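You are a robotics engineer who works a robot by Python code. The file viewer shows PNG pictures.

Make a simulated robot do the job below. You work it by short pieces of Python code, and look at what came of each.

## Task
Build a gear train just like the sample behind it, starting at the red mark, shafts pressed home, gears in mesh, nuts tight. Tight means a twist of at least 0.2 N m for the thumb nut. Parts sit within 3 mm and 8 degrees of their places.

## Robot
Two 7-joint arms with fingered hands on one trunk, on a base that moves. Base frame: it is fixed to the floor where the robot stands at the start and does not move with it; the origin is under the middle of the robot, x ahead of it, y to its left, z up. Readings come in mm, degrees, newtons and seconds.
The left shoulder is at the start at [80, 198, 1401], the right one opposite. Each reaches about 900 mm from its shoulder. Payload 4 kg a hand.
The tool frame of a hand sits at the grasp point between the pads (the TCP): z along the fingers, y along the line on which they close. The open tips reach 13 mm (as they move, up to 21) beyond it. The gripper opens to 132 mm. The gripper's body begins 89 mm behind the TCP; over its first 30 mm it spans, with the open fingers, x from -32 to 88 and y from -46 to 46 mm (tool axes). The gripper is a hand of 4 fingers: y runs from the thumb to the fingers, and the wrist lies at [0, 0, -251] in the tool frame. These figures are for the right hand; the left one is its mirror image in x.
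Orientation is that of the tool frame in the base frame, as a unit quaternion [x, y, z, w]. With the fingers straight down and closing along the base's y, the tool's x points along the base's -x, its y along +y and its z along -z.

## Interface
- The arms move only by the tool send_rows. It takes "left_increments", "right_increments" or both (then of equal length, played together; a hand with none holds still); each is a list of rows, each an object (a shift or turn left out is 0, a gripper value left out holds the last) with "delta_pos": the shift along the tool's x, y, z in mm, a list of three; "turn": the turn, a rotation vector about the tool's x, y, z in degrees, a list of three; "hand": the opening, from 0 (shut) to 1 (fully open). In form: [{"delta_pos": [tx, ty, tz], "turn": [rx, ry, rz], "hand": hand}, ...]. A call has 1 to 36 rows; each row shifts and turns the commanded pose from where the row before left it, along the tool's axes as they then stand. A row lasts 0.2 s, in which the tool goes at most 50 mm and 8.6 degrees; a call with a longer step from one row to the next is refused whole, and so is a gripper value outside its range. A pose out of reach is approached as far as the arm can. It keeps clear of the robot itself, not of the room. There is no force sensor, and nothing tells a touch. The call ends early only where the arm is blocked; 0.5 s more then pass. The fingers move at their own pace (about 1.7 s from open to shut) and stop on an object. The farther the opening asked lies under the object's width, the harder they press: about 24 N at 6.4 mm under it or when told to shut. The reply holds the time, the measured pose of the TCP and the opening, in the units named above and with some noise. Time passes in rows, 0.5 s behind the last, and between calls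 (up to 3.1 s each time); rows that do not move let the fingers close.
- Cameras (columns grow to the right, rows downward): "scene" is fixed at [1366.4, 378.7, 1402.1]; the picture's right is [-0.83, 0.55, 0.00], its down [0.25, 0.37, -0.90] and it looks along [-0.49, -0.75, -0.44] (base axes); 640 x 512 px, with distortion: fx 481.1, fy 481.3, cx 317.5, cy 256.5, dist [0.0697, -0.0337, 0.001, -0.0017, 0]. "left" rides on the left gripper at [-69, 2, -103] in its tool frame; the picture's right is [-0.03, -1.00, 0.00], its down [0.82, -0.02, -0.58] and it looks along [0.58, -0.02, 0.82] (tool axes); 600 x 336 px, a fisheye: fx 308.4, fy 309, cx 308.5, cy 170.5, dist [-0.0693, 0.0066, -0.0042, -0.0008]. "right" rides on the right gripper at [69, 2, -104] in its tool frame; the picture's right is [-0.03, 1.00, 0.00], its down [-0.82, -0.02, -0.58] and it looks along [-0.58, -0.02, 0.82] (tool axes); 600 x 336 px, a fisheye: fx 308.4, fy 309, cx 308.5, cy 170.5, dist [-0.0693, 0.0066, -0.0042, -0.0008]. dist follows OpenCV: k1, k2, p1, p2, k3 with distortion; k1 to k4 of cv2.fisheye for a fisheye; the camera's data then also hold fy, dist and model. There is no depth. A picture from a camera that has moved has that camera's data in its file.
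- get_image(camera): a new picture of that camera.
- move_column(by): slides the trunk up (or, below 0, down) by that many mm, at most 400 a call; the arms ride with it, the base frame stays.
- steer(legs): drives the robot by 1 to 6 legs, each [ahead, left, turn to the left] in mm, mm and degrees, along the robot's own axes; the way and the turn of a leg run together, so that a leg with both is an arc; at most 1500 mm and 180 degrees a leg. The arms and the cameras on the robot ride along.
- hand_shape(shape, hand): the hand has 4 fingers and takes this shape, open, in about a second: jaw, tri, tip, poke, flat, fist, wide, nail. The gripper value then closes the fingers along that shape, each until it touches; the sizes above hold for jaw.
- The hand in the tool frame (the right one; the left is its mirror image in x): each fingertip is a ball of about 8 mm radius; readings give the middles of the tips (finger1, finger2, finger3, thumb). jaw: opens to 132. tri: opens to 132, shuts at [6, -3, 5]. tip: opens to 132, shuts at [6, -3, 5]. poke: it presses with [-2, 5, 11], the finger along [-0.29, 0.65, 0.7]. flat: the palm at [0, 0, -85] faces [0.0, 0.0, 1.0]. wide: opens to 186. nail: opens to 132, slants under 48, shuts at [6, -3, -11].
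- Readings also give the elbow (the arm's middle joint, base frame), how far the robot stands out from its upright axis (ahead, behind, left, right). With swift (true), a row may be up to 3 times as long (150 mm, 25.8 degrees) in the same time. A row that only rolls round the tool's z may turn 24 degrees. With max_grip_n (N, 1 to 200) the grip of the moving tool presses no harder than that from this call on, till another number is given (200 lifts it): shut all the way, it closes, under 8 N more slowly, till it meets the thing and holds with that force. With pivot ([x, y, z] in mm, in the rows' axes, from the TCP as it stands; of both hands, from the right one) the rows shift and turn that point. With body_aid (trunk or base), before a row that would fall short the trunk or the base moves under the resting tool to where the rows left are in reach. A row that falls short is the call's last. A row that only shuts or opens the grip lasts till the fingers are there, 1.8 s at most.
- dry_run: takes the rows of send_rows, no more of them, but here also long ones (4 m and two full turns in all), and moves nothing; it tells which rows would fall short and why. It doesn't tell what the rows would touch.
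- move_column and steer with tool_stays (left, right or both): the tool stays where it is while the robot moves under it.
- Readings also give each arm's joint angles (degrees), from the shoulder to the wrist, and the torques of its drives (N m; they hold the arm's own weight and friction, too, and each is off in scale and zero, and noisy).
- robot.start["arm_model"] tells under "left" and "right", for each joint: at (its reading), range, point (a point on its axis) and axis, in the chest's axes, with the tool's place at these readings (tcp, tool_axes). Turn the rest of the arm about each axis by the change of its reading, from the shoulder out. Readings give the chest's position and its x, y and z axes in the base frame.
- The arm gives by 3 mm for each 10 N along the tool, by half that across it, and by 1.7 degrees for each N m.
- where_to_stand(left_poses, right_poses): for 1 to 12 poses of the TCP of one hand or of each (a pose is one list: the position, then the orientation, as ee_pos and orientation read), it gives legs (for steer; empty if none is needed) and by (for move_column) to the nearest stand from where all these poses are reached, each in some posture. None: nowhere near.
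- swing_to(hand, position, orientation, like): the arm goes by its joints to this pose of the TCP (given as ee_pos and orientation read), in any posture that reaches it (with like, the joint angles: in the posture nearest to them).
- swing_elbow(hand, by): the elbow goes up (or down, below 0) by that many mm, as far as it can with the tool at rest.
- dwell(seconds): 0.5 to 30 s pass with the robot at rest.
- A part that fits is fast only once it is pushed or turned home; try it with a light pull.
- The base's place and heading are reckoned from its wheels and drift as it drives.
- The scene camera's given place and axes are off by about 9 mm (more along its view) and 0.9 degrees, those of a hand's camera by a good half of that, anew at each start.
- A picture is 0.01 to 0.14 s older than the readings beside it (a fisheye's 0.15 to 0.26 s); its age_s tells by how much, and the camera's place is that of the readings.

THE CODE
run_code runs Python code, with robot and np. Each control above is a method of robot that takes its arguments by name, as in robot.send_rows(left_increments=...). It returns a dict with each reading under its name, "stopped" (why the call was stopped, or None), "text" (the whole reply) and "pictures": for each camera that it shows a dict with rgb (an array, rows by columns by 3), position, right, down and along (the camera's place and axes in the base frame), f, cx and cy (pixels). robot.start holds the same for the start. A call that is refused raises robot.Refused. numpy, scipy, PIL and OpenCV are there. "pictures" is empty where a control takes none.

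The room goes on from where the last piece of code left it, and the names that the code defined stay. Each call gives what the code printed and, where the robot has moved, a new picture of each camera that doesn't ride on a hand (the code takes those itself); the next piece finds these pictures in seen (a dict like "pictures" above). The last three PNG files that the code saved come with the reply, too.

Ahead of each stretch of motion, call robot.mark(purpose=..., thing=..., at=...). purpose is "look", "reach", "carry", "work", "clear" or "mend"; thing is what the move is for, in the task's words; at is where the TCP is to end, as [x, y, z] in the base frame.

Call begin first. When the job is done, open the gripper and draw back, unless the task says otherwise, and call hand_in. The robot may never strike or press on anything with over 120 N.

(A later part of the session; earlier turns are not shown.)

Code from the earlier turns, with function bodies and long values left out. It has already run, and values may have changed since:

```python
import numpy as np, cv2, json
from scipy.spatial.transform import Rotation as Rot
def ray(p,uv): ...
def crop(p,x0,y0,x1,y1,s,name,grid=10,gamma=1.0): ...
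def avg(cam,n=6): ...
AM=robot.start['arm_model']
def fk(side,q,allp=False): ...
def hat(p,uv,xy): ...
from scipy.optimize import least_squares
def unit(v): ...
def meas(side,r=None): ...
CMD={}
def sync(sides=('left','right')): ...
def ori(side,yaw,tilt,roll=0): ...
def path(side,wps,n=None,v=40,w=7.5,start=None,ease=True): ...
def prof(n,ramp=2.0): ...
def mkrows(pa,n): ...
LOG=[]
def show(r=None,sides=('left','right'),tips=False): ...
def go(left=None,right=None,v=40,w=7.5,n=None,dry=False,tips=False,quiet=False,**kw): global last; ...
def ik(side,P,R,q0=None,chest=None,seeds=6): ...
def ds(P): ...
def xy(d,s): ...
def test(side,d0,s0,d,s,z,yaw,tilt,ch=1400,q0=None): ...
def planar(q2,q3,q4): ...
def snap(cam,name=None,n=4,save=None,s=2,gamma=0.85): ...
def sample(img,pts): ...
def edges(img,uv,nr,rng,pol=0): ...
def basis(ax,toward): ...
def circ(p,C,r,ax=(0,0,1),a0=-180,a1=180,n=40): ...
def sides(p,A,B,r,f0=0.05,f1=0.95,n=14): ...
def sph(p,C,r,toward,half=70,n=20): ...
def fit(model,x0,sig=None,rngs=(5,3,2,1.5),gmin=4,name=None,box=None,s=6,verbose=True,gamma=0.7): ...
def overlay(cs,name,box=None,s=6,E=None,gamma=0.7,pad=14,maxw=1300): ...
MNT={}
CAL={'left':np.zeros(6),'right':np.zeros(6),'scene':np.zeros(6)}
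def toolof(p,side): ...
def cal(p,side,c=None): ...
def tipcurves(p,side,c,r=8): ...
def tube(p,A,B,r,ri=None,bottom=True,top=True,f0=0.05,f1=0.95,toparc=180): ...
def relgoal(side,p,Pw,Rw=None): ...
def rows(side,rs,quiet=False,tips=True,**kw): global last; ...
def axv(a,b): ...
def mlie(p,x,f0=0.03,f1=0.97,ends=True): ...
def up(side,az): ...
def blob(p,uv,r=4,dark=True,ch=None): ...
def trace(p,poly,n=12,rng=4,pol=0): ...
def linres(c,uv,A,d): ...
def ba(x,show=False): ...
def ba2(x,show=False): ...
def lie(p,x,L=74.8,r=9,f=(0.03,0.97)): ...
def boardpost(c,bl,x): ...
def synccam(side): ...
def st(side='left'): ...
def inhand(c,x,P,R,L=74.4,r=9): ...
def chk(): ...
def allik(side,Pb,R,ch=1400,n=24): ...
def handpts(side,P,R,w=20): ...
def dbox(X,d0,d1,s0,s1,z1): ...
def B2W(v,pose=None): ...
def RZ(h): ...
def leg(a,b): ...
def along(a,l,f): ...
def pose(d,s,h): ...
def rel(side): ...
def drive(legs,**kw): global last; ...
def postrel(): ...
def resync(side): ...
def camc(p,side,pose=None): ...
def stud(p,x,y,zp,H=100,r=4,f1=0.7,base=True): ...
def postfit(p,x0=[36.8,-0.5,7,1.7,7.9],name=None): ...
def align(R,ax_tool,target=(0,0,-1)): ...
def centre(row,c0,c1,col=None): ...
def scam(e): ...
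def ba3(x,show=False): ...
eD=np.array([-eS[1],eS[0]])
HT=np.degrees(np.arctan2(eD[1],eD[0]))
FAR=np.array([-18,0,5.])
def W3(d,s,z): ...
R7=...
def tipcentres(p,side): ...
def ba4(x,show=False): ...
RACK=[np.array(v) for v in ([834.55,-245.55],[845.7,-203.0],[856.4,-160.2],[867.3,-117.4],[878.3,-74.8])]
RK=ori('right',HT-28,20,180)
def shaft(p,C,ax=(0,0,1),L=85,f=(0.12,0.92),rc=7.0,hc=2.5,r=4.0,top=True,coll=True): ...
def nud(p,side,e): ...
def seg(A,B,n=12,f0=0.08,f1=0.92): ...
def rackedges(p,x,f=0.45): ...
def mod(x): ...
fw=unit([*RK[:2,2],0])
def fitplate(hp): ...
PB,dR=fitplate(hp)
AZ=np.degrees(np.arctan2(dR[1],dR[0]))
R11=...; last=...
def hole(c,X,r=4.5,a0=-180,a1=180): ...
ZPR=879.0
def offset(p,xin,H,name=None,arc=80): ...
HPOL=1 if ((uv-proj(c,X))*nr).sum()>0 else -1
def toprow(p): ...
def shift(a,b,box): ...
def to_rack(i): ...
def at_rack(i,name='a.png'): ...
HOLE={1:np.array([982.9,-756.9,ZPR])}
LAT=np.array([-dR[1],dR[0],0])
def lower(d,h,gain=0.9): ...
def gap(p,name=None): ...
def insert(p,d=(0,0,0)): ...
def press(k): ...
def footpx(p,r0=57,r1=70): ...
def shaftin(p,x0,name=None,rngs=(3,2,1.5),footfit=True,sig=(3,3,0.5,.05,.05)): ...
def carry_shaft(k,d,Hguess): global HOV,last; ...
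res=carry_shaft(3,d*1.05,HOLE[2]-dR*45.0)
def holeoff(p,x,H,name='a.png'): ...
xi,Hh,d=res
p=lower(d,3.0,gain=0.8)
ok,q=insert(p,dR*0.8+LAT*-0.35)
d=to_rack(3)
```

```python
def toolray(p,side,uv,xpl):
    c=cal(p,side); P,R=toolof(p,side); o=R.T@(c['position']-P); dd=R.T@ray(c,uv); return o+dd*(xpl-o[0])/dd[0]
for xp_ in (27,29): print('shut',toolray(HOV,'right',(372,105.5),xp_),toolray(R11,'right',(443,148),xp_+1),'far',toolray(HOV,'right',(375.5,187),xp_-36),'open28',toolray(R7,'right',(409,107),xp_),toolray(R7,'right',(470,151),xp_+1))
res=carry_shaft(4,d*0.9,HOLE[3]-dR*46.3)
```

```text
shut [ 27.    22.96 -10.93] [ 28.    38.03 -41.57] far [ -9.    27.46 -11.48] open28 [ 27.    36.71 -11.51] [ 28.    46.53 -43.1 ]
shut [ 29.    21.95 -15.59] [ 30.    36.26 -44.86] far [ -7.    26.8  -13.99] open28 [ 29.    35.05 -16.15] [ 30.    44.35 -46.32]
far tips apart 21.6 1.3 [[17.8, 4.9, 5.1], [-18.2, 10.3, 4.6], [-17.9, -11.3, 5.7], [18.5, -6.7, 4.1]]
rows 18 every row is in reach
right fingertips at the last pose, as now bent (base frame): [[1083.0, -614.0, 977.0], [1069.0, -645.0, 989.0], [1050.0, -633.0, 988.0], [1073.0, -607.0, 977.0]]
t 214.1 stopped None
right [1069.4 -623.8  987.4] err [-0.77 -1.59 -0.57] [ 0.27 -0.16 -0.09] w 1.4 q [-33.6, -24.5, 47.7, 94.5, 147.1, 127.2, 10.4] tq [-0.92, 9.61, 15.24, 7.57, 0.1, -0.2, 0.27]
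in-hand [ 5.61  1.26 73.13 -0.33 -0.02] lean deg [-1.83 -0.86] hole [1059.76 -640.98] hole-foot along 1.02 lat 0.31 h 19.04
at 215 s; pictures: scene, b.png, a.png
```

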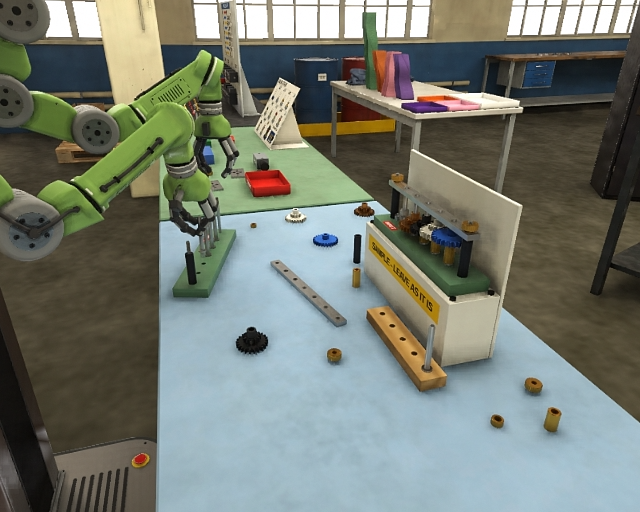

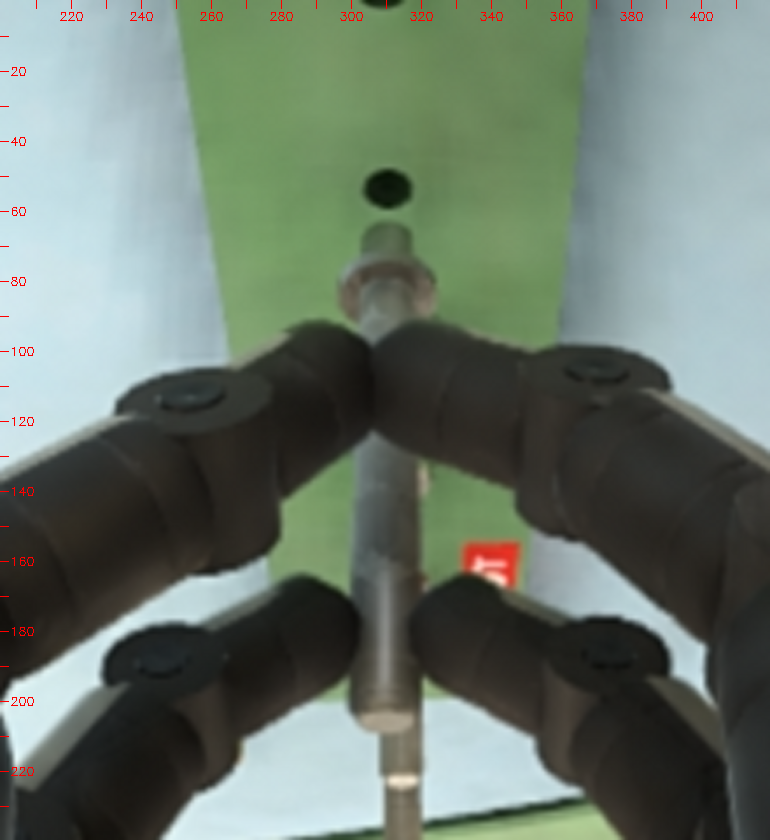

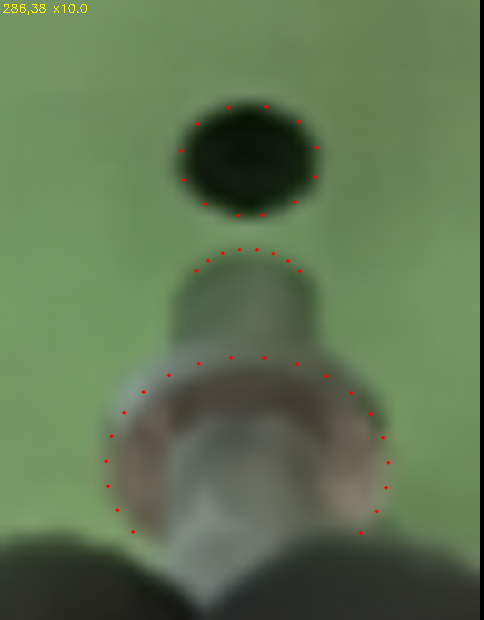

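```python
xi,Hh,d=res
p=lower(d*[0.5,0.5,1],3.0,gain=1); d=holeoff(p,xi,Hh); gap(p); st('right')
```

```text
hole [1059.35 -642.32] hole-foot along 1.85 lat 0.56 h 3.00 in-hand shift [0.18 0.01]
hole edge row 74.6 foot edge row 74.9 gap mm 0.22
t 216.0 cam-tool [1070.9  -623.28  971.68] rd-cmd [ 0.19 -1.58 -0.13] tq [-0.81, 9.2, 14.74, 7.74] w 1.4 tipz [5.1, 4.6, 5.7, 4.1] ch 1408.2
at 216 s; pictures: scene, a.png
```

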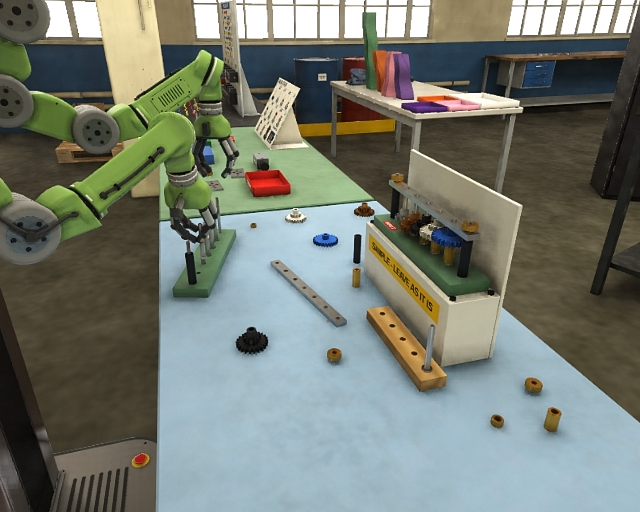

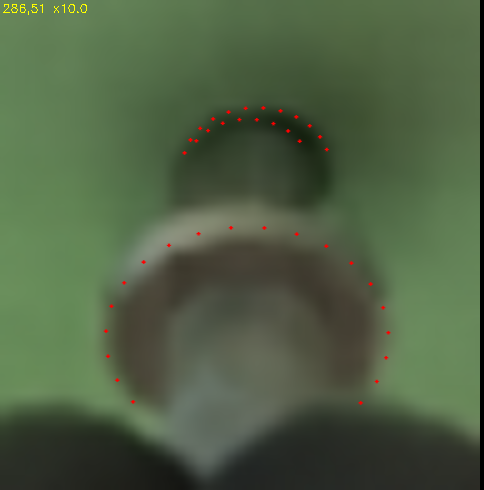

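```python
rows('right',[(dR*1.4+LAT*0.4,),(),()],quiet=True); p=snap('right',n=8); d=holeoff(p,xi,Hh); gap(p); st('right')
```

```text
hole [1059.32 -641.85] hole-foot along 0.07 lat -0.12 h 3.00 in-hand shift [ 0.01 -0.53]
hole edge row 59.6 foot edge row 61.8 gap mm 1.58
t 216.7 cam-tool [1070.71 -626.46  971.54] rd-cmd [ 0.44 -1.7   0.07] tq [-0.73, 9.27, 14.71, 7.8] w 1.4 tipz [5.1, 4.6, 5.7, 4.1] ch 1408.2
at 217 s; pictures: scene, a.png
```

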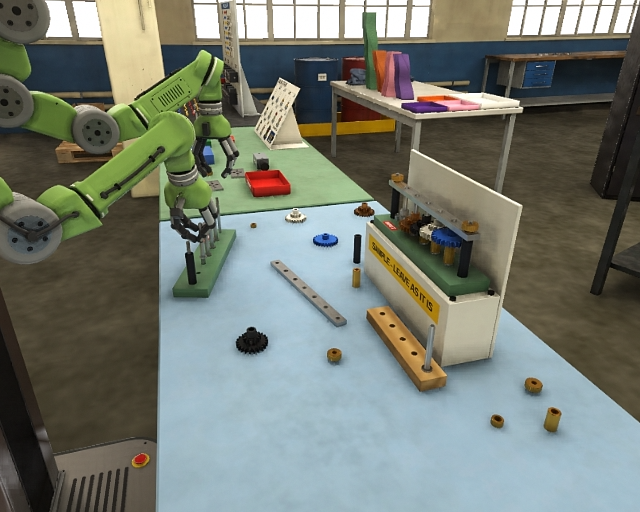

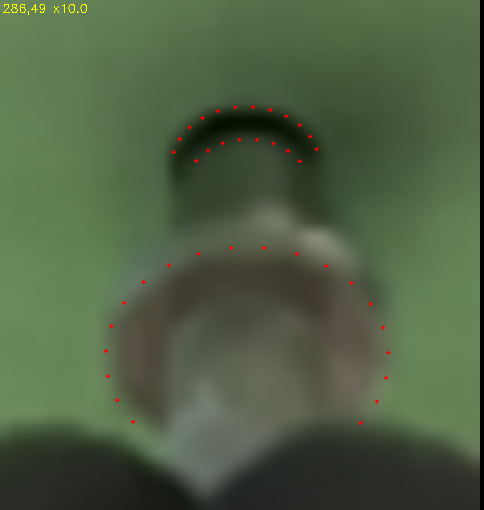

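```python
ok,q=insert(p); print(ok)
if ok: PR4=press(4)
```

```text
t 217.8 cam-tool [1069.75 -625.5   964.05] rd-cmd [-0.46 -2.2  -0.73] tq [-0.68, 10.11, 14.78, 7.64] w 1.4 tipz [5.1, 4.6, 5.7, 4.1] ch 1408.2
top [-0.32 -0.09] collar [ 0.02 -0.68]
True
t 219.1 cam-tool [1071.08 -625.58  954.63] rd-cmd [ 1.14 -1.4   2.27] tq [-0.73, 9.44, 13.23, 6.33] w 1.8 tipz [4.1, 4.0, 5.2, 3.6] ch 1408.0
t 220.3 cam-tool [1070.66 -625.83  951.84] rd-cmd [ 1.04 -0.8   8.27] tq [-1.07, 2.79, 6.06, 1.44] w 2.6 tipz [4.1, 4.1, 3.7, 3.6] ch 1408.4
  press dtq [-7.32 -8.72 -6.2 ] top [0.88 3.39] collar [1.3  2.07] [[17.9, 4.1, 4.1], [-17.8, 10.4, 4.1], [-18.0, -8.2, 3.7], [17.9, -5.7, 3.6]]
t 222.1 cam-tool [1070.92 -625.72  958.55] rd-cmd [ 1.34 -0.8  -0.53] tq [-1.05, 13.09, 17.86, 9.76] w 1.6 tipz [4.9, 5.3, 5.7, 4.7] ch 1406.8
  pull dtq [2.98 3.08 2.12] collar [-0.54 -3.85]
at 222 s; pictures: scene, a.png
```

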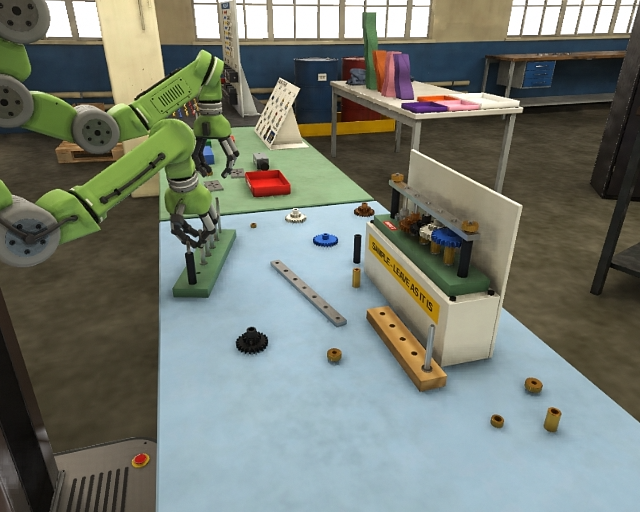

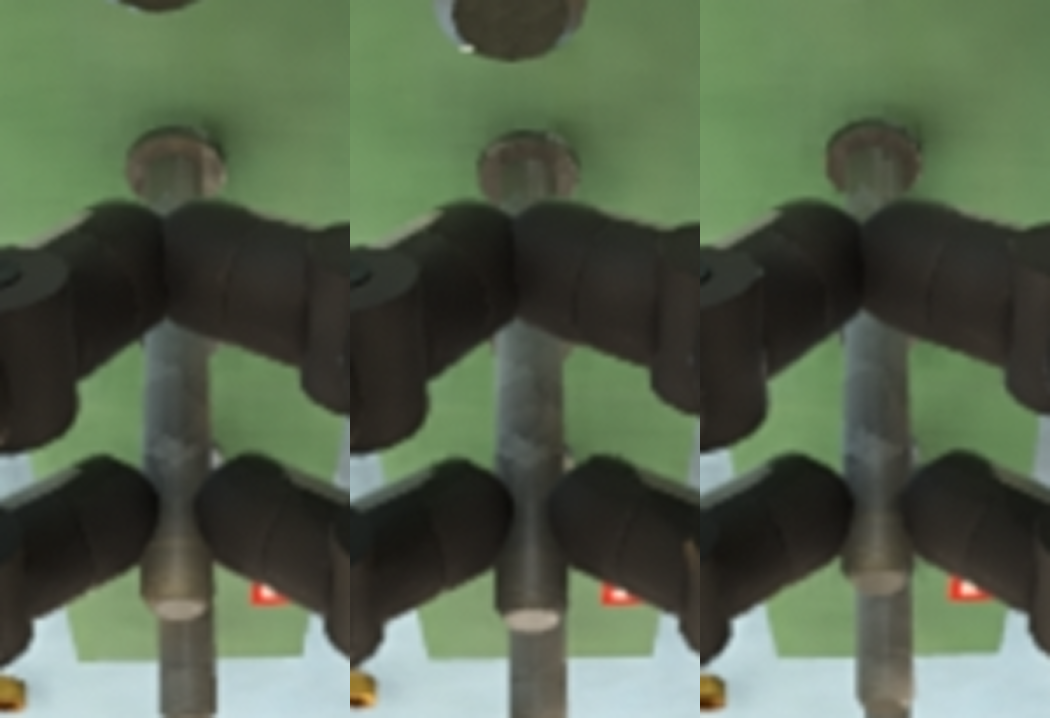

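```python
HOLE[4]=np.array([1059.4,-641.8,ZPR]); HOLE[5]=HOLE[4]-dR*48.2; HOLE['B']=HOLE[5]-dR*47.7; HOLE['A']=HOLE[1]+dR*47
def caps(side,P,R,ynear,yfar):
    sx=1 if side=='right' else -1; pts=[];rad=[]
    for x,y in ((18*sx,ynear),(-18*sx,yfar)):
        for s in (1,-1):
            J=np.array([[x,s*y,5],[x,s*(23+(y-7)*0.9),-11],[x,s*(38+(y-7)*0.57),-42.5],[x,s*32,-89]]); rr=[8,9.5,10.5,11]
            for a in range(3):
                for t in np.linspace(0,1,8): pts.append(J[a]+t*(J[a+1]-J[a])); rad.append(rr[a]+t*(rr[a+1]-rr[a]))
    for x in np.linspace(-25,25,6):
        for y in np.linspace(-36,36,7): pts.append([x,y,-96]); rad.append(10)
    for x in (50,62,74): pts.append([sx*x,0,-104]); rad.append(16)
    return P+np.array(pts)@R.T,np.array(rad)
def clear(X,rad,obs):
    out={}
    for n,(c,r,z) in obs.items():
        a=np.maximum(0,np.linalg.norm(X[:,:2]-c[:2],axis=1)-r); b=np.maximum(0,X[:,2]-z); out[n]=round(float((np.hypot(a,b)-rad).min()),1)
    return out
obs={'s4':(HOLE[4],5,968.5),'stud':(HOLE['B'],4,980),'post':(HOLE['B'],9,951.5)}
for off in range(-180,180,10):
    Rr=ori('right',AZ+off,20,180); P=np.r_[HOLE[5][:2],953]-Rr@FAR
    a=clear(*caps('right',P,Rr,7,10.7),obs); b=clear(*caps('right',P+[0,0,6],Rr,16,16),obs)
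    if min(a.values())>-2: print(off,a,b)
```

```text
-180 {'s4': 3.0, 'stud': 36.9, 'post': 31.9} {'s4': 8.5, 'stud': 38.3, 'post': 34.0}
-170 {'s4': -1.1, 'stud': 35.0, 'post': 30.1} {'s4': 2.6, 'stud': 35.6, 'post': 31.3}
-130 {'s4': 0.0, 'stud': 24.0, 'post': 21.6} {'s4': -4.3, 'stud': 22.8, 'post': 20.9}
-120 {'s4': 6.6, 'stud': 19.4, 'post': 18.7} {'s4': 4.1, 'stud': 17.5, 'post': 18.3}
-110 {'s4': 4.6, 'stud': 14.9, 'post': 15.8} {'s4': 4.6, 'stud': 12.2, 'post': 15.8}
-100 {'s4': 4.8, 'stud': 9.6, 'post': 13.2} {'s4': 3.4, 'stud': 7.2, 'post': 13.9}
-90 {'s4': 6.9, 'stud': 4.6, 'post': 11.5} {'s4': 4.6, 'stud': 2.2, 'post': 12.7}
-80 {'s4': 10.3, 'stud': 0.4, 'post': 10.8} {'s4': 7.8, 'stud': -1.0, 'post': 12.4}
-70 {'s4': 14.5, 'stud': -1.0, 'post': 11.2} {'s4': 12.4, 'stud': -0.6, 'post': 10.7}
-60 {'s4': 18.8, 'stud': 1.2, 'post': 6.0} {'s4': 17.4, 'stud': 2.7, 'post': 3.5}
-50 {'s4': 23.5, 'stud': 1.1, 'post': -1.3} {'s4': 22.3, 'stud': -3.3, 'post': -3.0}
0 {'s4': 36.4, 'stud': 3.5, 'post': -1.5} {'s4': 37.8, 'stud': 9.2, 'post': 4.2}
50 {'s4': 23.5, 'stud': 1.1, 'post': -1.3} {'s4': 22.3, 'stud': -3.3, 'post': -3.0}
60 {'s4': 18.8, 'stud': 1.2, 'post': 6.0} {'s4': 17.4, 'stud': 2.7, 'post': 3.5}
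70 {'s4': 14.5, 'stud': -1.0, 'post': 11.2} {'s4': 12.4, 'stud': -0.6, 'post': 10.7}
80 {'s4': 10.3, 'stud': 0.4, 'post': 10.8} {'s4': 7.8, 'stud': -1.0, 'post': 12.4}
90 {'s4': 6.9, 'stud': 4.6, 'post': 11.5} {'s4': 4.6, 'stud': 2.2, 'post': 12.7}
100 {'s4': 4.8, 'stud': 9.6, 'post': 13.2} {'s4': 3.4, 'stud': 7.2, 'post': 13.9}
110 {'s4': 4.6, 'stud': 14.9, 'post': 15.8} {'s4': 4.6, 'stud': 12.2, 'post': 15.8}
120 {'s4': 6.6, 'stud': 19.4, 'post': 18.7} {'s4': 4.1, 'stud': 17.5, 'post': 18.3}
130 {'s4': 0.0, 'stud': 24.0, 'post': 21.6} {'s4': -4.3, 'stud': 22.8, 'post': 20.9}
170 {'s4': -1.1, 'stud': 35.0, 'post': 30.1} {'s4': 2.6, 'stud': 35.6, 'post': 31.3}
at 222 s; pictures: none, as the robot has not moved
```

```python
RACK[4]=RACK[4]-fw[:2]*0.3-RK[:2,1]*0.7
d=to_rack(4)
g=HOLE[5]+[0,0,19]-RK@np.array([12.2,0.9,91.3])
r=go(right=[(CMD['right'][0]+[0,0,45],RK),(g+fw*50+[0,0,15],RK),(g,RK),(g-[0,0,40],RK)],dry=True)
```

```text
rows 20 every row is in reach
right fingertips at the last pose, as now bent (base frame): [[890.0, -113.0, 944.0], [866.0, -89.0, 956.0], [892.0, -62.0, 956.0], [916.0, -86.0, 944.0]]
t 228.2 stopped None
right [890.  -89.3 956.3] err [-2.03 -1.76  2.76] [0.05 0.1  0.17] w 22.4 q [17.4, 36.2, 13.6, 47.2, 149.0, 92.0, 73.1] tq [-0.84, 25.44, 17.52, 7.46, -0.08, -0.58, 0.26]
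fit [877.95 -75.01   0.02  -0.02 882.44] sd [0.3  0.28 0.   0.   0.39] rms 0.23
pinch off: forward -1.64 lateral 0.71 below top 13.0
rows 20 every row is in reach
right fingertips at the last pose, as now bent (base frame): [[1099.0, -640.0, 937.0], [1075.0, -617.0, 949.0], [1101.0, -590.0, 949.0], [1126.0, -613.0, 937.0]]
at 229 s; pictures: scene, a.png
```

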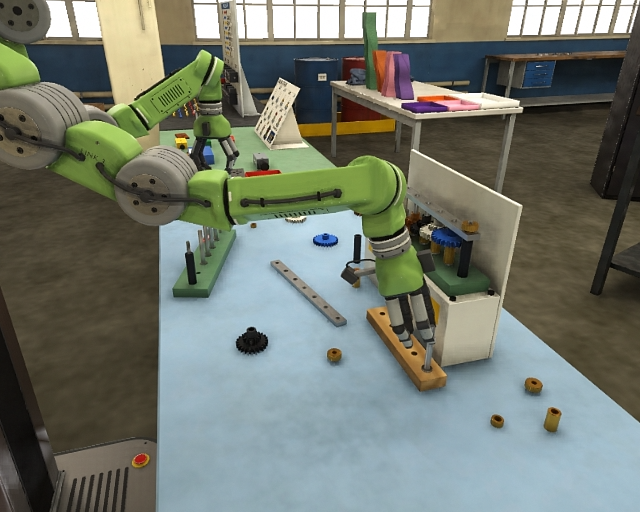

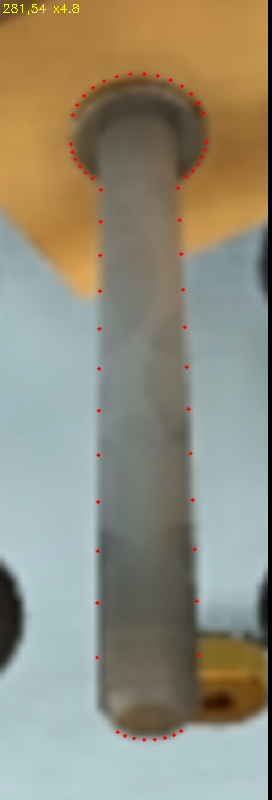

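```python
rows('right',[(fw*-0.9+RK[:,1]*0.6,0.13),(None,0.0),()],quiet=True,max_grip_n=5)
t=np.array(last['right_fingertips']); sp=t[1,1]-t[2,1]; print(sp)
if 19<sp<23.5:
    robot.mark(purpose="carry",thing="shaft 5",at=g.tolist())
    P=CMD['right'][0]
    rows('right',[([0,0,4],),([0,0,8],),([0,0,12],)],quiet=True)
    go(right=[(P+[0,0,48]-np.r_[eD,0]*25,RK),(g+fw*60+[0,0,15],RK),(g,RK)]); last=robot.dwell(seconds=0.5)
    HOV=snap('right',n=8); crop(HOV,200,0,420,240,3.5,'b.png',gamma=1)
    xi,Hh,d=offset(HOV,np.array([5.5,0.8,73.1,-0.35,0]),HOLE[5],'a.png',arc=170); print(d@fw,d@RK[:,1])
```

```text
23.1
t 235.3 stopped None
right [1100.4 -615.8  988.3] err [-0.76 -0.88  0.33] [0.31 0.12 0.14] w 1.9 q [-56.6, -20.0, 46.0, 91.7, 95.2, 151.0, 101.9] tq [-0.53, 11.49, 13.71, 7.8, -0.33, -0.48, 0.21]
in-hand [ 6.25  0.46 73.1  -0.36 -0.01] lean deg [-0.33  0.11] hole [1085.75 -600.77] hole-foot along -0.34 lat -1.73 h 18.84
1.7667451201765538 -0.031565470536004565
at 236 s; pictures: scene, b.png, a.png
```

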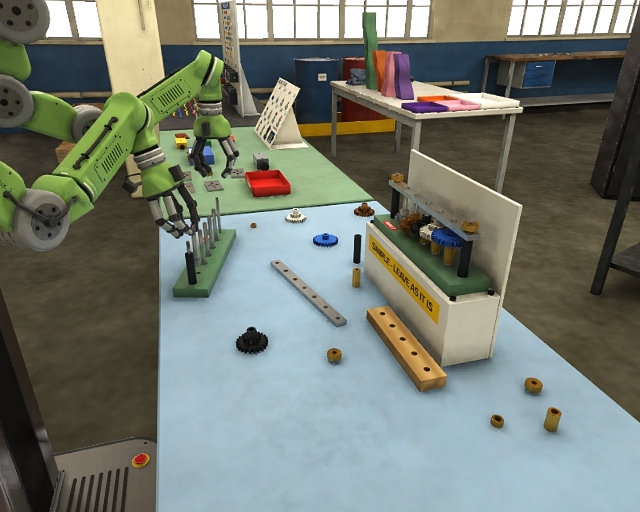

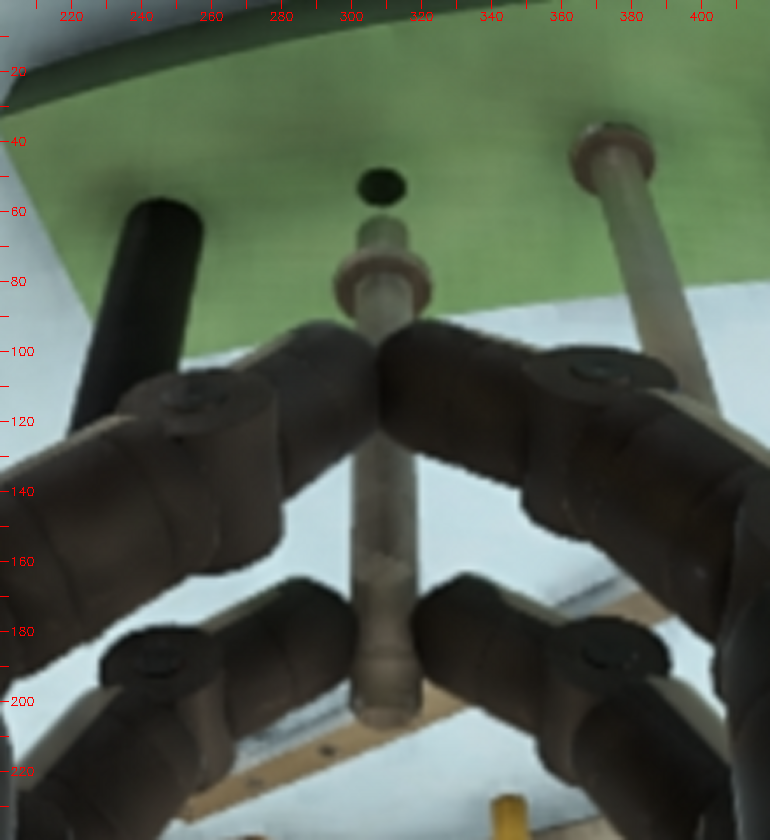

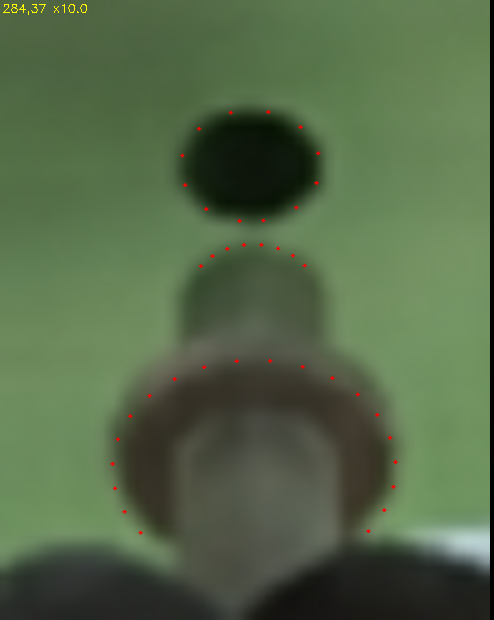

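```python
p=lower(d,3.2,gain=0.9); d=holeoff(p,xi,Hh); print(d@fw,d@RK[:,1]); gap(p); st('right')
```

```text
hole [1085.79 -599.89] hole-foot along -0.79 lat -0.63 h 3.20 in-hand shift [ 0.09 -0.04]
0.7625103903316693 -0.6666483431225593
hole edge row 58.8 foot edge row 60.7 gap mm 1.37
t 238.1 cam-tool [1101.79 -615.62  970.86] rd-cmd [-0.94 -2.   -1.22] tq [-0.66, 10.55, 14.63, 7.54] w 1.9 tipz [3.8, 6.0, 5.0, 4.0] ch 1406.9
at 238 s; pictures: scene, a.png
```

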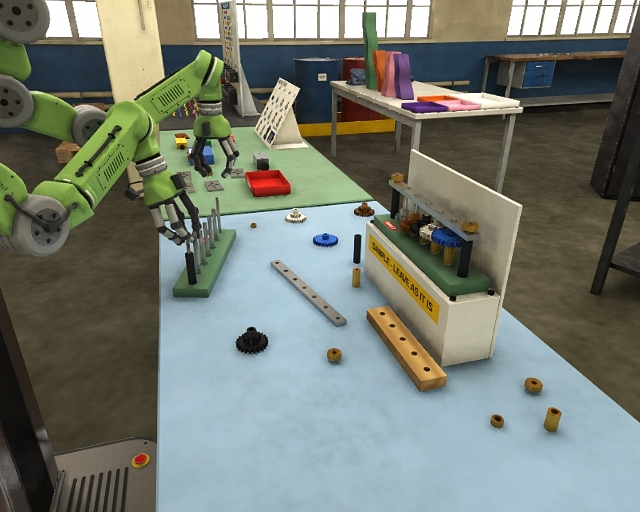

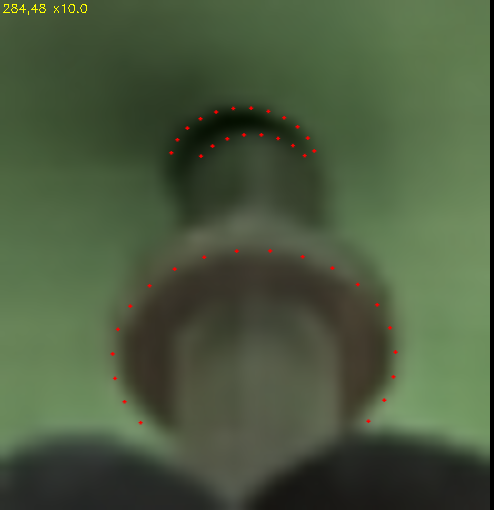

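```python
rows('right',[(fw*0.4+RK[:,1]*-0.65,)],quiet=True)
ok,q=insert(p); print(ok)
if ok: PR5=press(5)
```

```text
t 239.6 cam-tool [1101.55 -615.37  964.94] rd-cmd [ 0.5  -2.75  0.68] tq [-0.92, 10.98, 14.31, 7.52] w 1.9 tipz [3.8, 6.0, 5.0, 4.0] ch 1406.9
top [0.45 0.59] collar [ 0.32 -0.63]
True
t 240.8 cam-tool [1100.93 -616.08  954.24] rd-cmd [ 1.2  -2.45  2.68] tq [-0.17, 9.56, 12.51, 5.72] w 2.8 tipz [4.2, 4.7, 5.3, 4.1] ch 1407.6
t 242.1 cam-tool [1100.63 -615.02  952.98] rd-cmd [ 0.3  -2.55  8.38] tq [-0.67, 3.18, 5.62, 1.3] w 3.3 tipz [4.2, 4.6, 4.1, 4.1] ch 1408.0
  press dtq [-7.8  -8.69 -6.22] top [0.6  3.95] collar [-1.69  2.62] [[18.0, 4.5, 4.2], [-18.1, 9.0, 4.6], [-17.6, -9.7, 4.1], [17.6, -4.9, 4.1]]
t 243.8 cam-tool [1101.4  -614.79  960.6 ] rd-cmd [ 0.9  -1.25 -1.22] tq [-0.41, 13.0, 16.31, 8.11] w 1.5 tipz [4.4, 6.3, 5.4, 4.9] ch 1407.7
  pull dtq [2.02 2.   0.59] collar [ 1.12 -2.1 ]
at 244 s; pictures: scene, a.png
```

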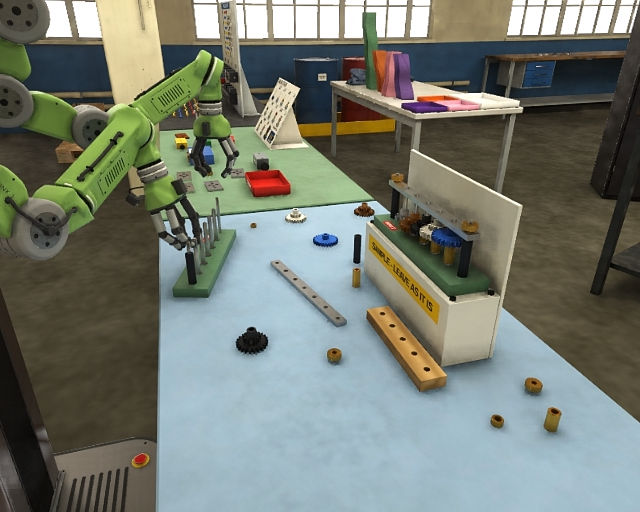

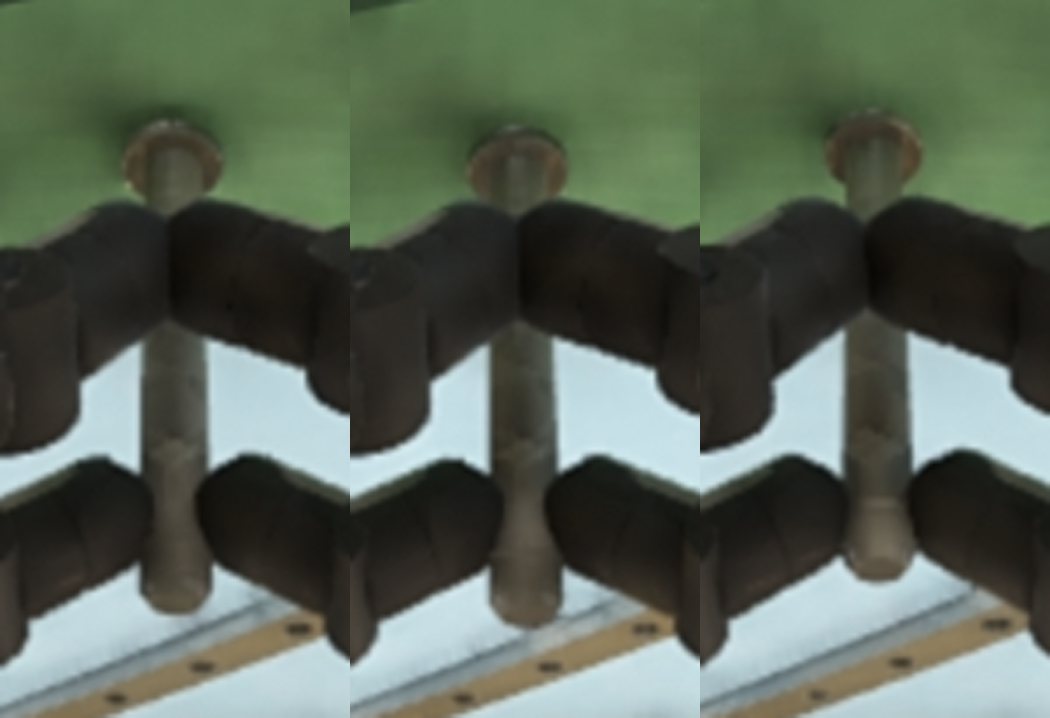

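```python
HOLE[5]=np.array([1085.8,-600.3,ZPR]); HOLE['B']=HOLE[5]-dR*47.7
TRUE={s:MNT[s][0]+MNT[s][1]@CAL[s][:3] for s in MNT}; print(TRUE)
FARP={'right':np.array([-18,0,5.]),'left':np.array([18,0,5.])}; NEARP={s:FARP[s]*[-1,1,1] for s in FARP}
TILT={s:np.degrees(np.arctan2(abs(TRUE[s][0])+18,5-TRUE[s][2])) for s in MNT}; print(TILT)
def wrist_q(side,Prel,Rrel,ch):
    """closed-form-ish scan over forearm pitch, branch J6>0; returns best joint margin"""
    best=None
    lo,hi=np.array(AM[side]['range']).T
    for q0 in ([0,10,30,60,130,110,-100],[0,10,30,60,100,110,30]):
        def res(q):
            p,m=fk(side,q); pen=np.maximum(0,np.maximum(lo+[8,8,8,8,10,10,10]-q,q-hi+[8,8,8,8,10,10,10]))
            return np.r_[p-(Prel-[4,0,ch]),200*Rot.from_matrix(m@Rrel.T).as_rotvec(),0.3*pen,0.002*(q[2]-30)]
        o=least_squares(res,q0,bounds=(np.r_[lo[:5],20,lo[6]],hi),max_nfev=40,xtol=1e-3,ftol=1e-3)
        if best is None or o.cost<best.cost: best=o
        if best.cost<0.3: break
    return best.x,np.sqrt(2*best.cost)
def reach(side,Pw,Rw,stand=None,ch=1400):
    x,y,h=stand or last['robot x, y, heading']; return wrist_q(side,RZ(-h)@(Pw-[x,y,0]),RZ(-h)@Rw,ch)
def obstacles(skip):
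    o={k:(HOLE[k],5,968.5) for k in range(1,6) if k!=skip}; o['A']=(HOLE['A'],4,980); o['B']=(HOLE['B'],4,980); o['pB']=(HOLE['B'],9,951.5); return o
import time; t0=time.time()
for side,k,z in (('left',1,905),('left',4,930),('right',2,915),('right',5,925)):
    print(side,k)
    for yaw in range(-120,121,20):
        Rr=ori(side,HT+yaw,TILT[side]); out=[]
        for zz in (z,1010):
            P=np.r_[HOLE[k][:2],zz]-Rr@FARP[side]; q,e=reach(side,P,Rr); out.append(e)
            if zz==z: cl=min(clear(*caps(side,P,Rr,7,15),obstacles(k)).values()); qq=q
        if max(out)<4: print('  yaw',yaw,'err',np.round(out,1),'clear',cl,np.round(qq))
print(time.time()-t0)
```

```text
{'left': array([ -65.58,   -0.6 , -100.97]), 'right': array([  69.29,    1.56, -109.51])}
{'left': np.float64(38.26140186557789), 'right': np.float64(37.31861104918194)}
left 1
  yaw -100 err [0.  2.5] clear 2.4 [ 24. -16.  54.  56. 152. 151.  93.]
  yaw -80 err [1.2 0.4] clear 0.4 [ 27.   8. -12. 111. 158. 150. 115.]
  yaw 0 err [2.1 0. ] clear -3.2 [   5.  -24.   -3.  131.  161.   77. -117.]
  yaw 20 err [0. 0.] clear -10.6 [-10. -33.  17. 118. 137.  82. -82.]
  yaw 40 err [0. 0.] clear -5.0 [-19. -26.  16. 114. 117. 100. -64.]
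  yaw 60 err [0. 0.] clear 5.9 [-23. -21.  22. 103. 101. 120. -55.]
  yaw 80 err [0.  0.1] clear 6.3 [-22. -18.  33.  86.  89. 137. -50.]
  yaw 100 err [0.  1.5] clear -1.6 [-19. -14.  44.  68.  80. 152. -45.]
left 4
  yaw -120 err [0.1 2.7] clear 7.1 [  2. -26.  64.  59. 151. 154.  94.]
  yaw -100 err [0.5 0.5] clear 7.7 [  5.  -6.   7. 110. 155. 155. 116.]
  yaw -20 err [0.3 0. ] clear 2.1 [ -23.  -34.    9.  131.  155.   80. -110.]
  yaw 0 err [0. 0.] clear -2.8 [-38. -41.  28. 118. 131.  88. -77.]
  yaw 20 err [0. 0.] clear -10.5 [-46. -37.  34. 108. 111. 107. -62.]
  yaw 40 err [0.  0.1] clear 0.9 [-49. -29.  37.  99.  95. 128. -57.]
  yaw 60 err [0.  0.1] clear 1.8 [-47. -22.  40.  87.  80. 148. -56.]
  yaw 80 err [0.1 3.5] clear 2.0 [-44. -26.  67.  54.  80. 154. -41.]
right 2
  yaw -80 err [0.1 0.2] clear 0.0 [-59.  57.   3.  13. 111. 127.   5.]
  yaw -60 err [0. 0.] clear -10.6 [-63.  33.  19.  36.  97. 135. -22.]
  yaw -40 err [0. 0.] clear -7.9 [-65.  19.  24.  52.  97. 128. -37.]
  yaw -20 err [0. 0.] clear -5.3 [-65.   8.  25.  66. 104. 116. -49.]
  yaw 0 err [0. 0.] clear -5.5 [-64.  -0.  24.  79. 115. 103. -61.]
  yaw 20 err [0. 0.] clear -10.4 [-59.  -5.  21.  90. 130.  91. -78.]
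  yaw 40 err [0. 0.] clear -2.3 [ -52.  -10.   22.   94.  149.   83. -102.]
  yaw 60 err [3.6 0.2] clear 6.6 [ -44.    8.  -12.  113.  164.   87. -131.]
right 5
  yaw -80 err [0.1 2.5] clear 2.0 [-55.  -6.  65.  30.  87. 154. -26.]
  yaw -60 err [0.  0.3] clear -10.0 [-59. -10.  49.  60.  80. 153. -46.]
  yaw -40 err [0.  0.1] clear -8.2 [-62. -15.  41.  78.  89. 138. -52.]
  yaw -20 err [0.  0.1] clear -3.1 [-62. -23.  38.  91. 102. 121. -57.]
  yaw 0 err [0. 0.] clear -8.9 [-59. -31.  37.  99. 117. 102. -66.]
  yaw 20 err [0. 0.] clear -9.8 [-51. -37.  36. 106. 136.  86. -83.]
  yaw 40 err [0.6 0. ] clear -2.0 [ -39.  -23.    7.  125.  156.   85. -115.]
  yaw 120 err [1.3 0.4] clear -8.9 [-17.  12. -12. 111. 158. 150. 121.]
6.066074371337891
at 244 s; pictures: none, as the robot has not moved
```

```python
import inspect
pS=snap('scene',n=6,save='S.png',s=2)
pL=snap('left',n=4,save='L.png',s=2)
pR=snap('right',n=4,save='R.png',s=2)
print(last['text'])
```

```text
t: 243.8
left_ee_pos: [926.6, -864.1, 1033.1]
left_orientation: [0.911, 0.412, 0.001, 0.0]
left_width: 38.7
left_shape: tri
left_fingertips: [[-18.4, 28.2, 4.6], [18.3, 28.0, 5.0], [18.0, -28.2, 5.2], [-17.7, -27.8, 5.7]]
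left_joint angles: [20.2, -20.5, 72.4, 66.0, 106.8, 162.9, -118.5]
left_joint torques: [0.3, 9.01, 13.31, 6.08, 0.01, -0.12, -0.05]
left_elbow: [1213.5, -845.7, 1175.0]
right_ee_pos: [1101.1, -614.3, 959.6]
right_orientation: [0.913, -0.368, -0.161, -0.065]
right_width: 1.5
right_shape: tip
right_fingertips: [[18.8, 5.8, 4.4], [-18.1, 11.2, 6.3], [-18.7, -11.4, 5.4], [17.2, -5.6, 4.9]]
right_joint angles: [-56.1, -17.2, 37.6, 94.1, 101.8, 143.8, 108.7]
right_joint torques: [-0.41, 13.0, 16.31, 8.11, -0.77, -1.24, 0.23]
right_elbow: [1390.3, -487.1, 1101.8]
right joints allow a turn about the tool's z of: [70.0, -300.0]
trunk travel left (down, up): [-815.0, 25.0]
robot x, y, heading: [1443.0, -666.8, 163.8]
stands out: [512.0, 275.0, 421.0, 319.0]
chest position: [1440.0, -671.5, 1407.7]
chest axes: [[-0.9602, 0.2793, -0.0014], [-0.2793, -0.9602, -0.0009], [-0.0015, -0.0005, 1.0]]
at 244 s; pictures: S.png, L.png, R.png
```

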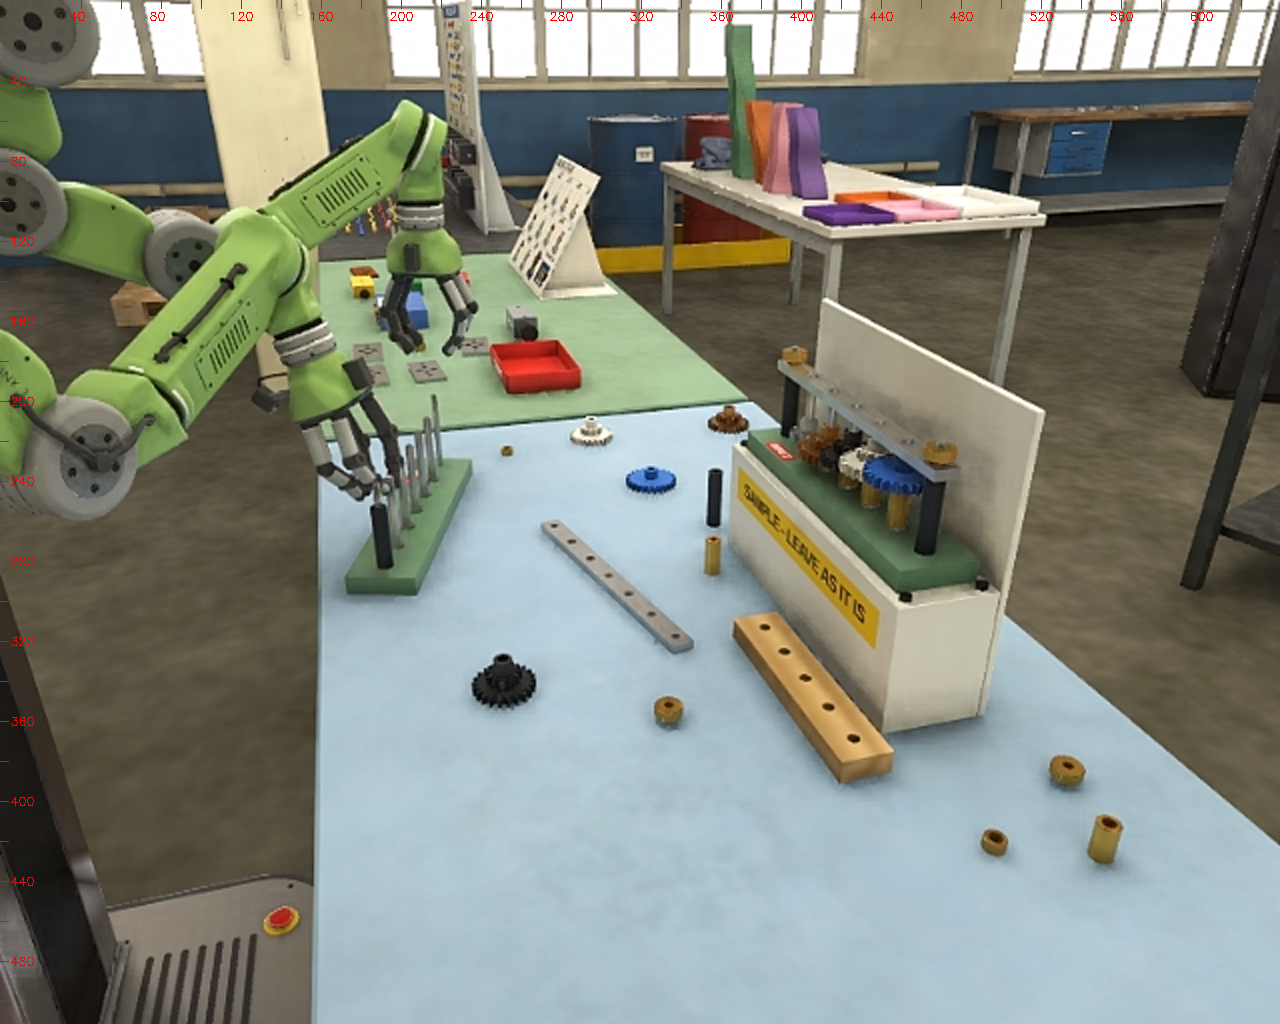

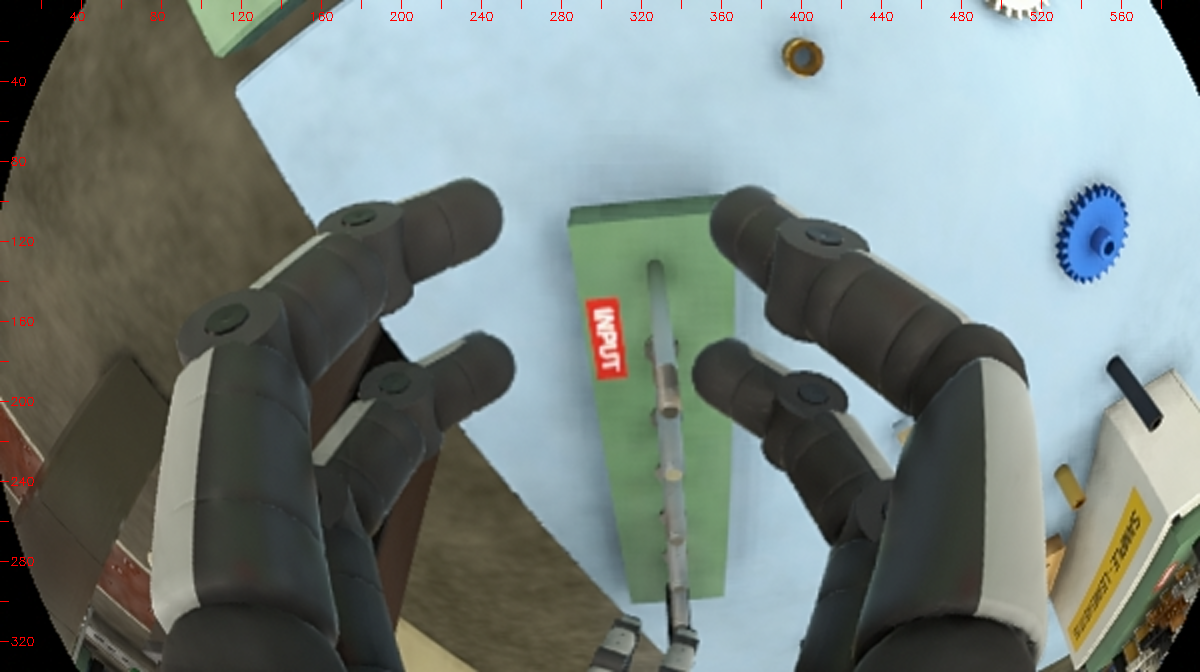

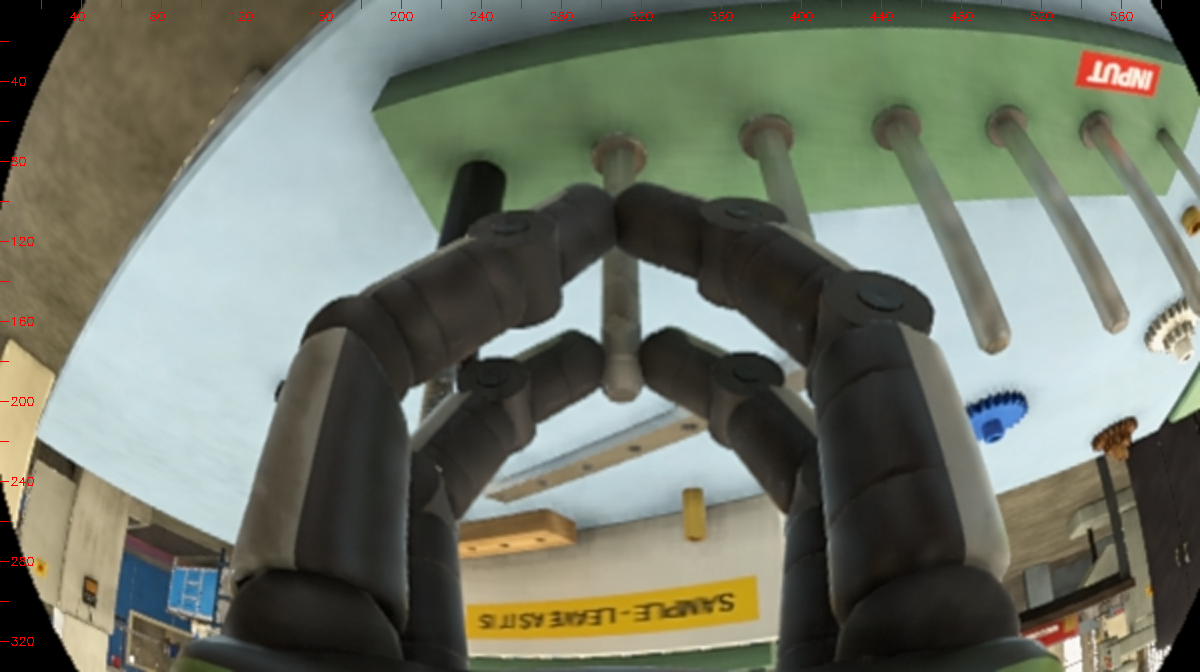

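```python
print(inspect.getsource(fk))
for s in ('left','right'):
    print(s,{k:np.array(v).round(2).tolist() for k,v in AM[s].items()})
print({k:ds(v).round(0) for k,v in HOLE.items()}, HT, AZ)
```

```text
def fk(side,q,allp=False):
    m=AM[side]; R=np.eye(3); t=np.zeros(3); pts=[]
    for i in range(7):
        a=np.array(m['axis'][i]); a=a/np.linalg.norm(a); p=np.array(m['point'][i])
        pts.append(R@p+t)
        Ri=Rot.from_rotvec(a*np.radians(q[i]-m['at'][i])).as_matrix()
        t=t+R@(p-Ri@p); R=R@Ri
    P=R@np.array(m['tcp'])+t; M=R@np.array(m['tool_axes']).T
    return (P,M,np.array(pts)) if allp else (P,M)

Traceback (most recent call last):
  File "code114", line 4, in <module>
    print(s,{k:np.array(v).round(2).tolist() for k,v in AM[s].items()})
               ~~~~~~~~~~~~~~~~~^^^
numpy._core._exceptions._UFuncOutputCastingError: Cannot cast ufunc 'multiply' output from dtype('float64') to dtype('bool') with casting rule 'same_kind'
at 244 s; pictures: none, as the robot has not moved
```

```python
for s in ('left','right'):
    print(s,AM[s])
print({k:ds(v).round(0) for k,v in HOLE.items()}, HT, AZ)
print([ (np.round(l['left_joint angles']),np.round(l['right_joint angles'])) for l in LOG[-60::12]])
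```

```text
left {'at': [-18.74, 48.52, 6.98, 54.55, 124.45, 142.08, -126.79], 'range': [[-107.0, 107.0], [-66.0, 124.0], [-26.0, 95.0], [2.0, 147.0], [-164.0, 164.0], [-164.0, 164.0], [-172.0, 172.0]], 'point': [[76.2, 199.0, 100.2], [76.5, 198.9, 0.1], [195.9, 158.4, -110.8], [346.5, 107.3, -175.8], [445.0, 73.9, -175.9], [629.4, 11.3, -104.2], [629.7, 11.3, -174.2]], 'axis': [[-0.0025, 0.001, 1.0], [-0.3213, -0.947, 0.0001], [-0.3213, -0.947, 0.0001], [-0.3213, -0.947, 0.0001], [-0.8887, 0.3015, -0.3453], [-0.5206, 0.694, 0.4973], [-0.0041, 0.001, 1.0]], 'slides': [False, False, False, False, False, False, False], 'tcp': [630.5, 11.1, -355.6], 'tool_axes': [[-1.0, 0.0, -0.0041], [0.0, 1.0, -0.001], [0.0041, -0.001, -1.0]]}
right {'at': [31.67, -34.41, 95.3, 57.05, 106.58, 163.11, -15.12], 'range': [[-107.0, 107.0], [-66.0, 124.0], [-26.0, 95.0], [2.0, 147.0], [-164.0, 164.0], [-164.0, 164.0], [-172.0, 172.0]], 'point': [[76.2, -196.0, 100.6], [76.5, -196.1, 0.5], [-3.9, -146.4, -138.3], [136.0, -232.7, -188.1], [223.7, -286.9, -173.9], [379.5, -383.0, -76.1], [379.8, -383.1, -146.1]], 'axis': [[0.0025, -0.001, -1.0], [-0.5251, -0.8511, -0.0005], [-0.5251, -0.8511, -0.0005], [-0.5251, -0.8511, -0.0005], [0.7506, -0.4634, 0.471], [0.838, -0.2264, -0.4964], [0.0042, -0.0011, -1.0]], 'slides': [False, False, False, False, False, False, False], 'tcp': [380.5, -383.3, -327.5], 'tool_axes': [[-1.0, -0.0001, -0.0042], [-0.0001, 1.0, -0.0011], [0.0042, -0.0011, -1.0]]}
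{1: array([142., 237.]), 2: array([128., 284.]), 3: array([115., 328.]), 4: array([100., 369.]), 5: array([ 86., 416.]), 'B': array([ 72., 462.]), 'A': array([156., 193.])} 163.93442853742857 -123.97004841881453
[(array([  20.,  -21.,   74.,   65.,  106.,  164., -119.]), array([-46.,  -4.,  47.,  66., 153., 110.,  29.])), (array([  20.,  -21.,   74.,   65.,  106.,  164., -119.]), array([-45.,  -4.,  46.,  66., 153., 110.,  28.])), (array([  20.,  -21.,   74.,   65.,  106.,  163., -119.]), array([-42., -12.,  47.,  75., 152., 114.,  24.])), (array([  20.,  -21.,   73.,   65.,  106.,  163., -119.]), array([-38., -18.,  45.,  86., 151., 118.,  18.])), (array([  20.,  -20.,   72.,   66.,  107.,  163., -118.]), array([-34., -24.,  43.,  94., 151., 121.,  14.]))]
at 244 s; pictures: none, as the robot has not moved
```

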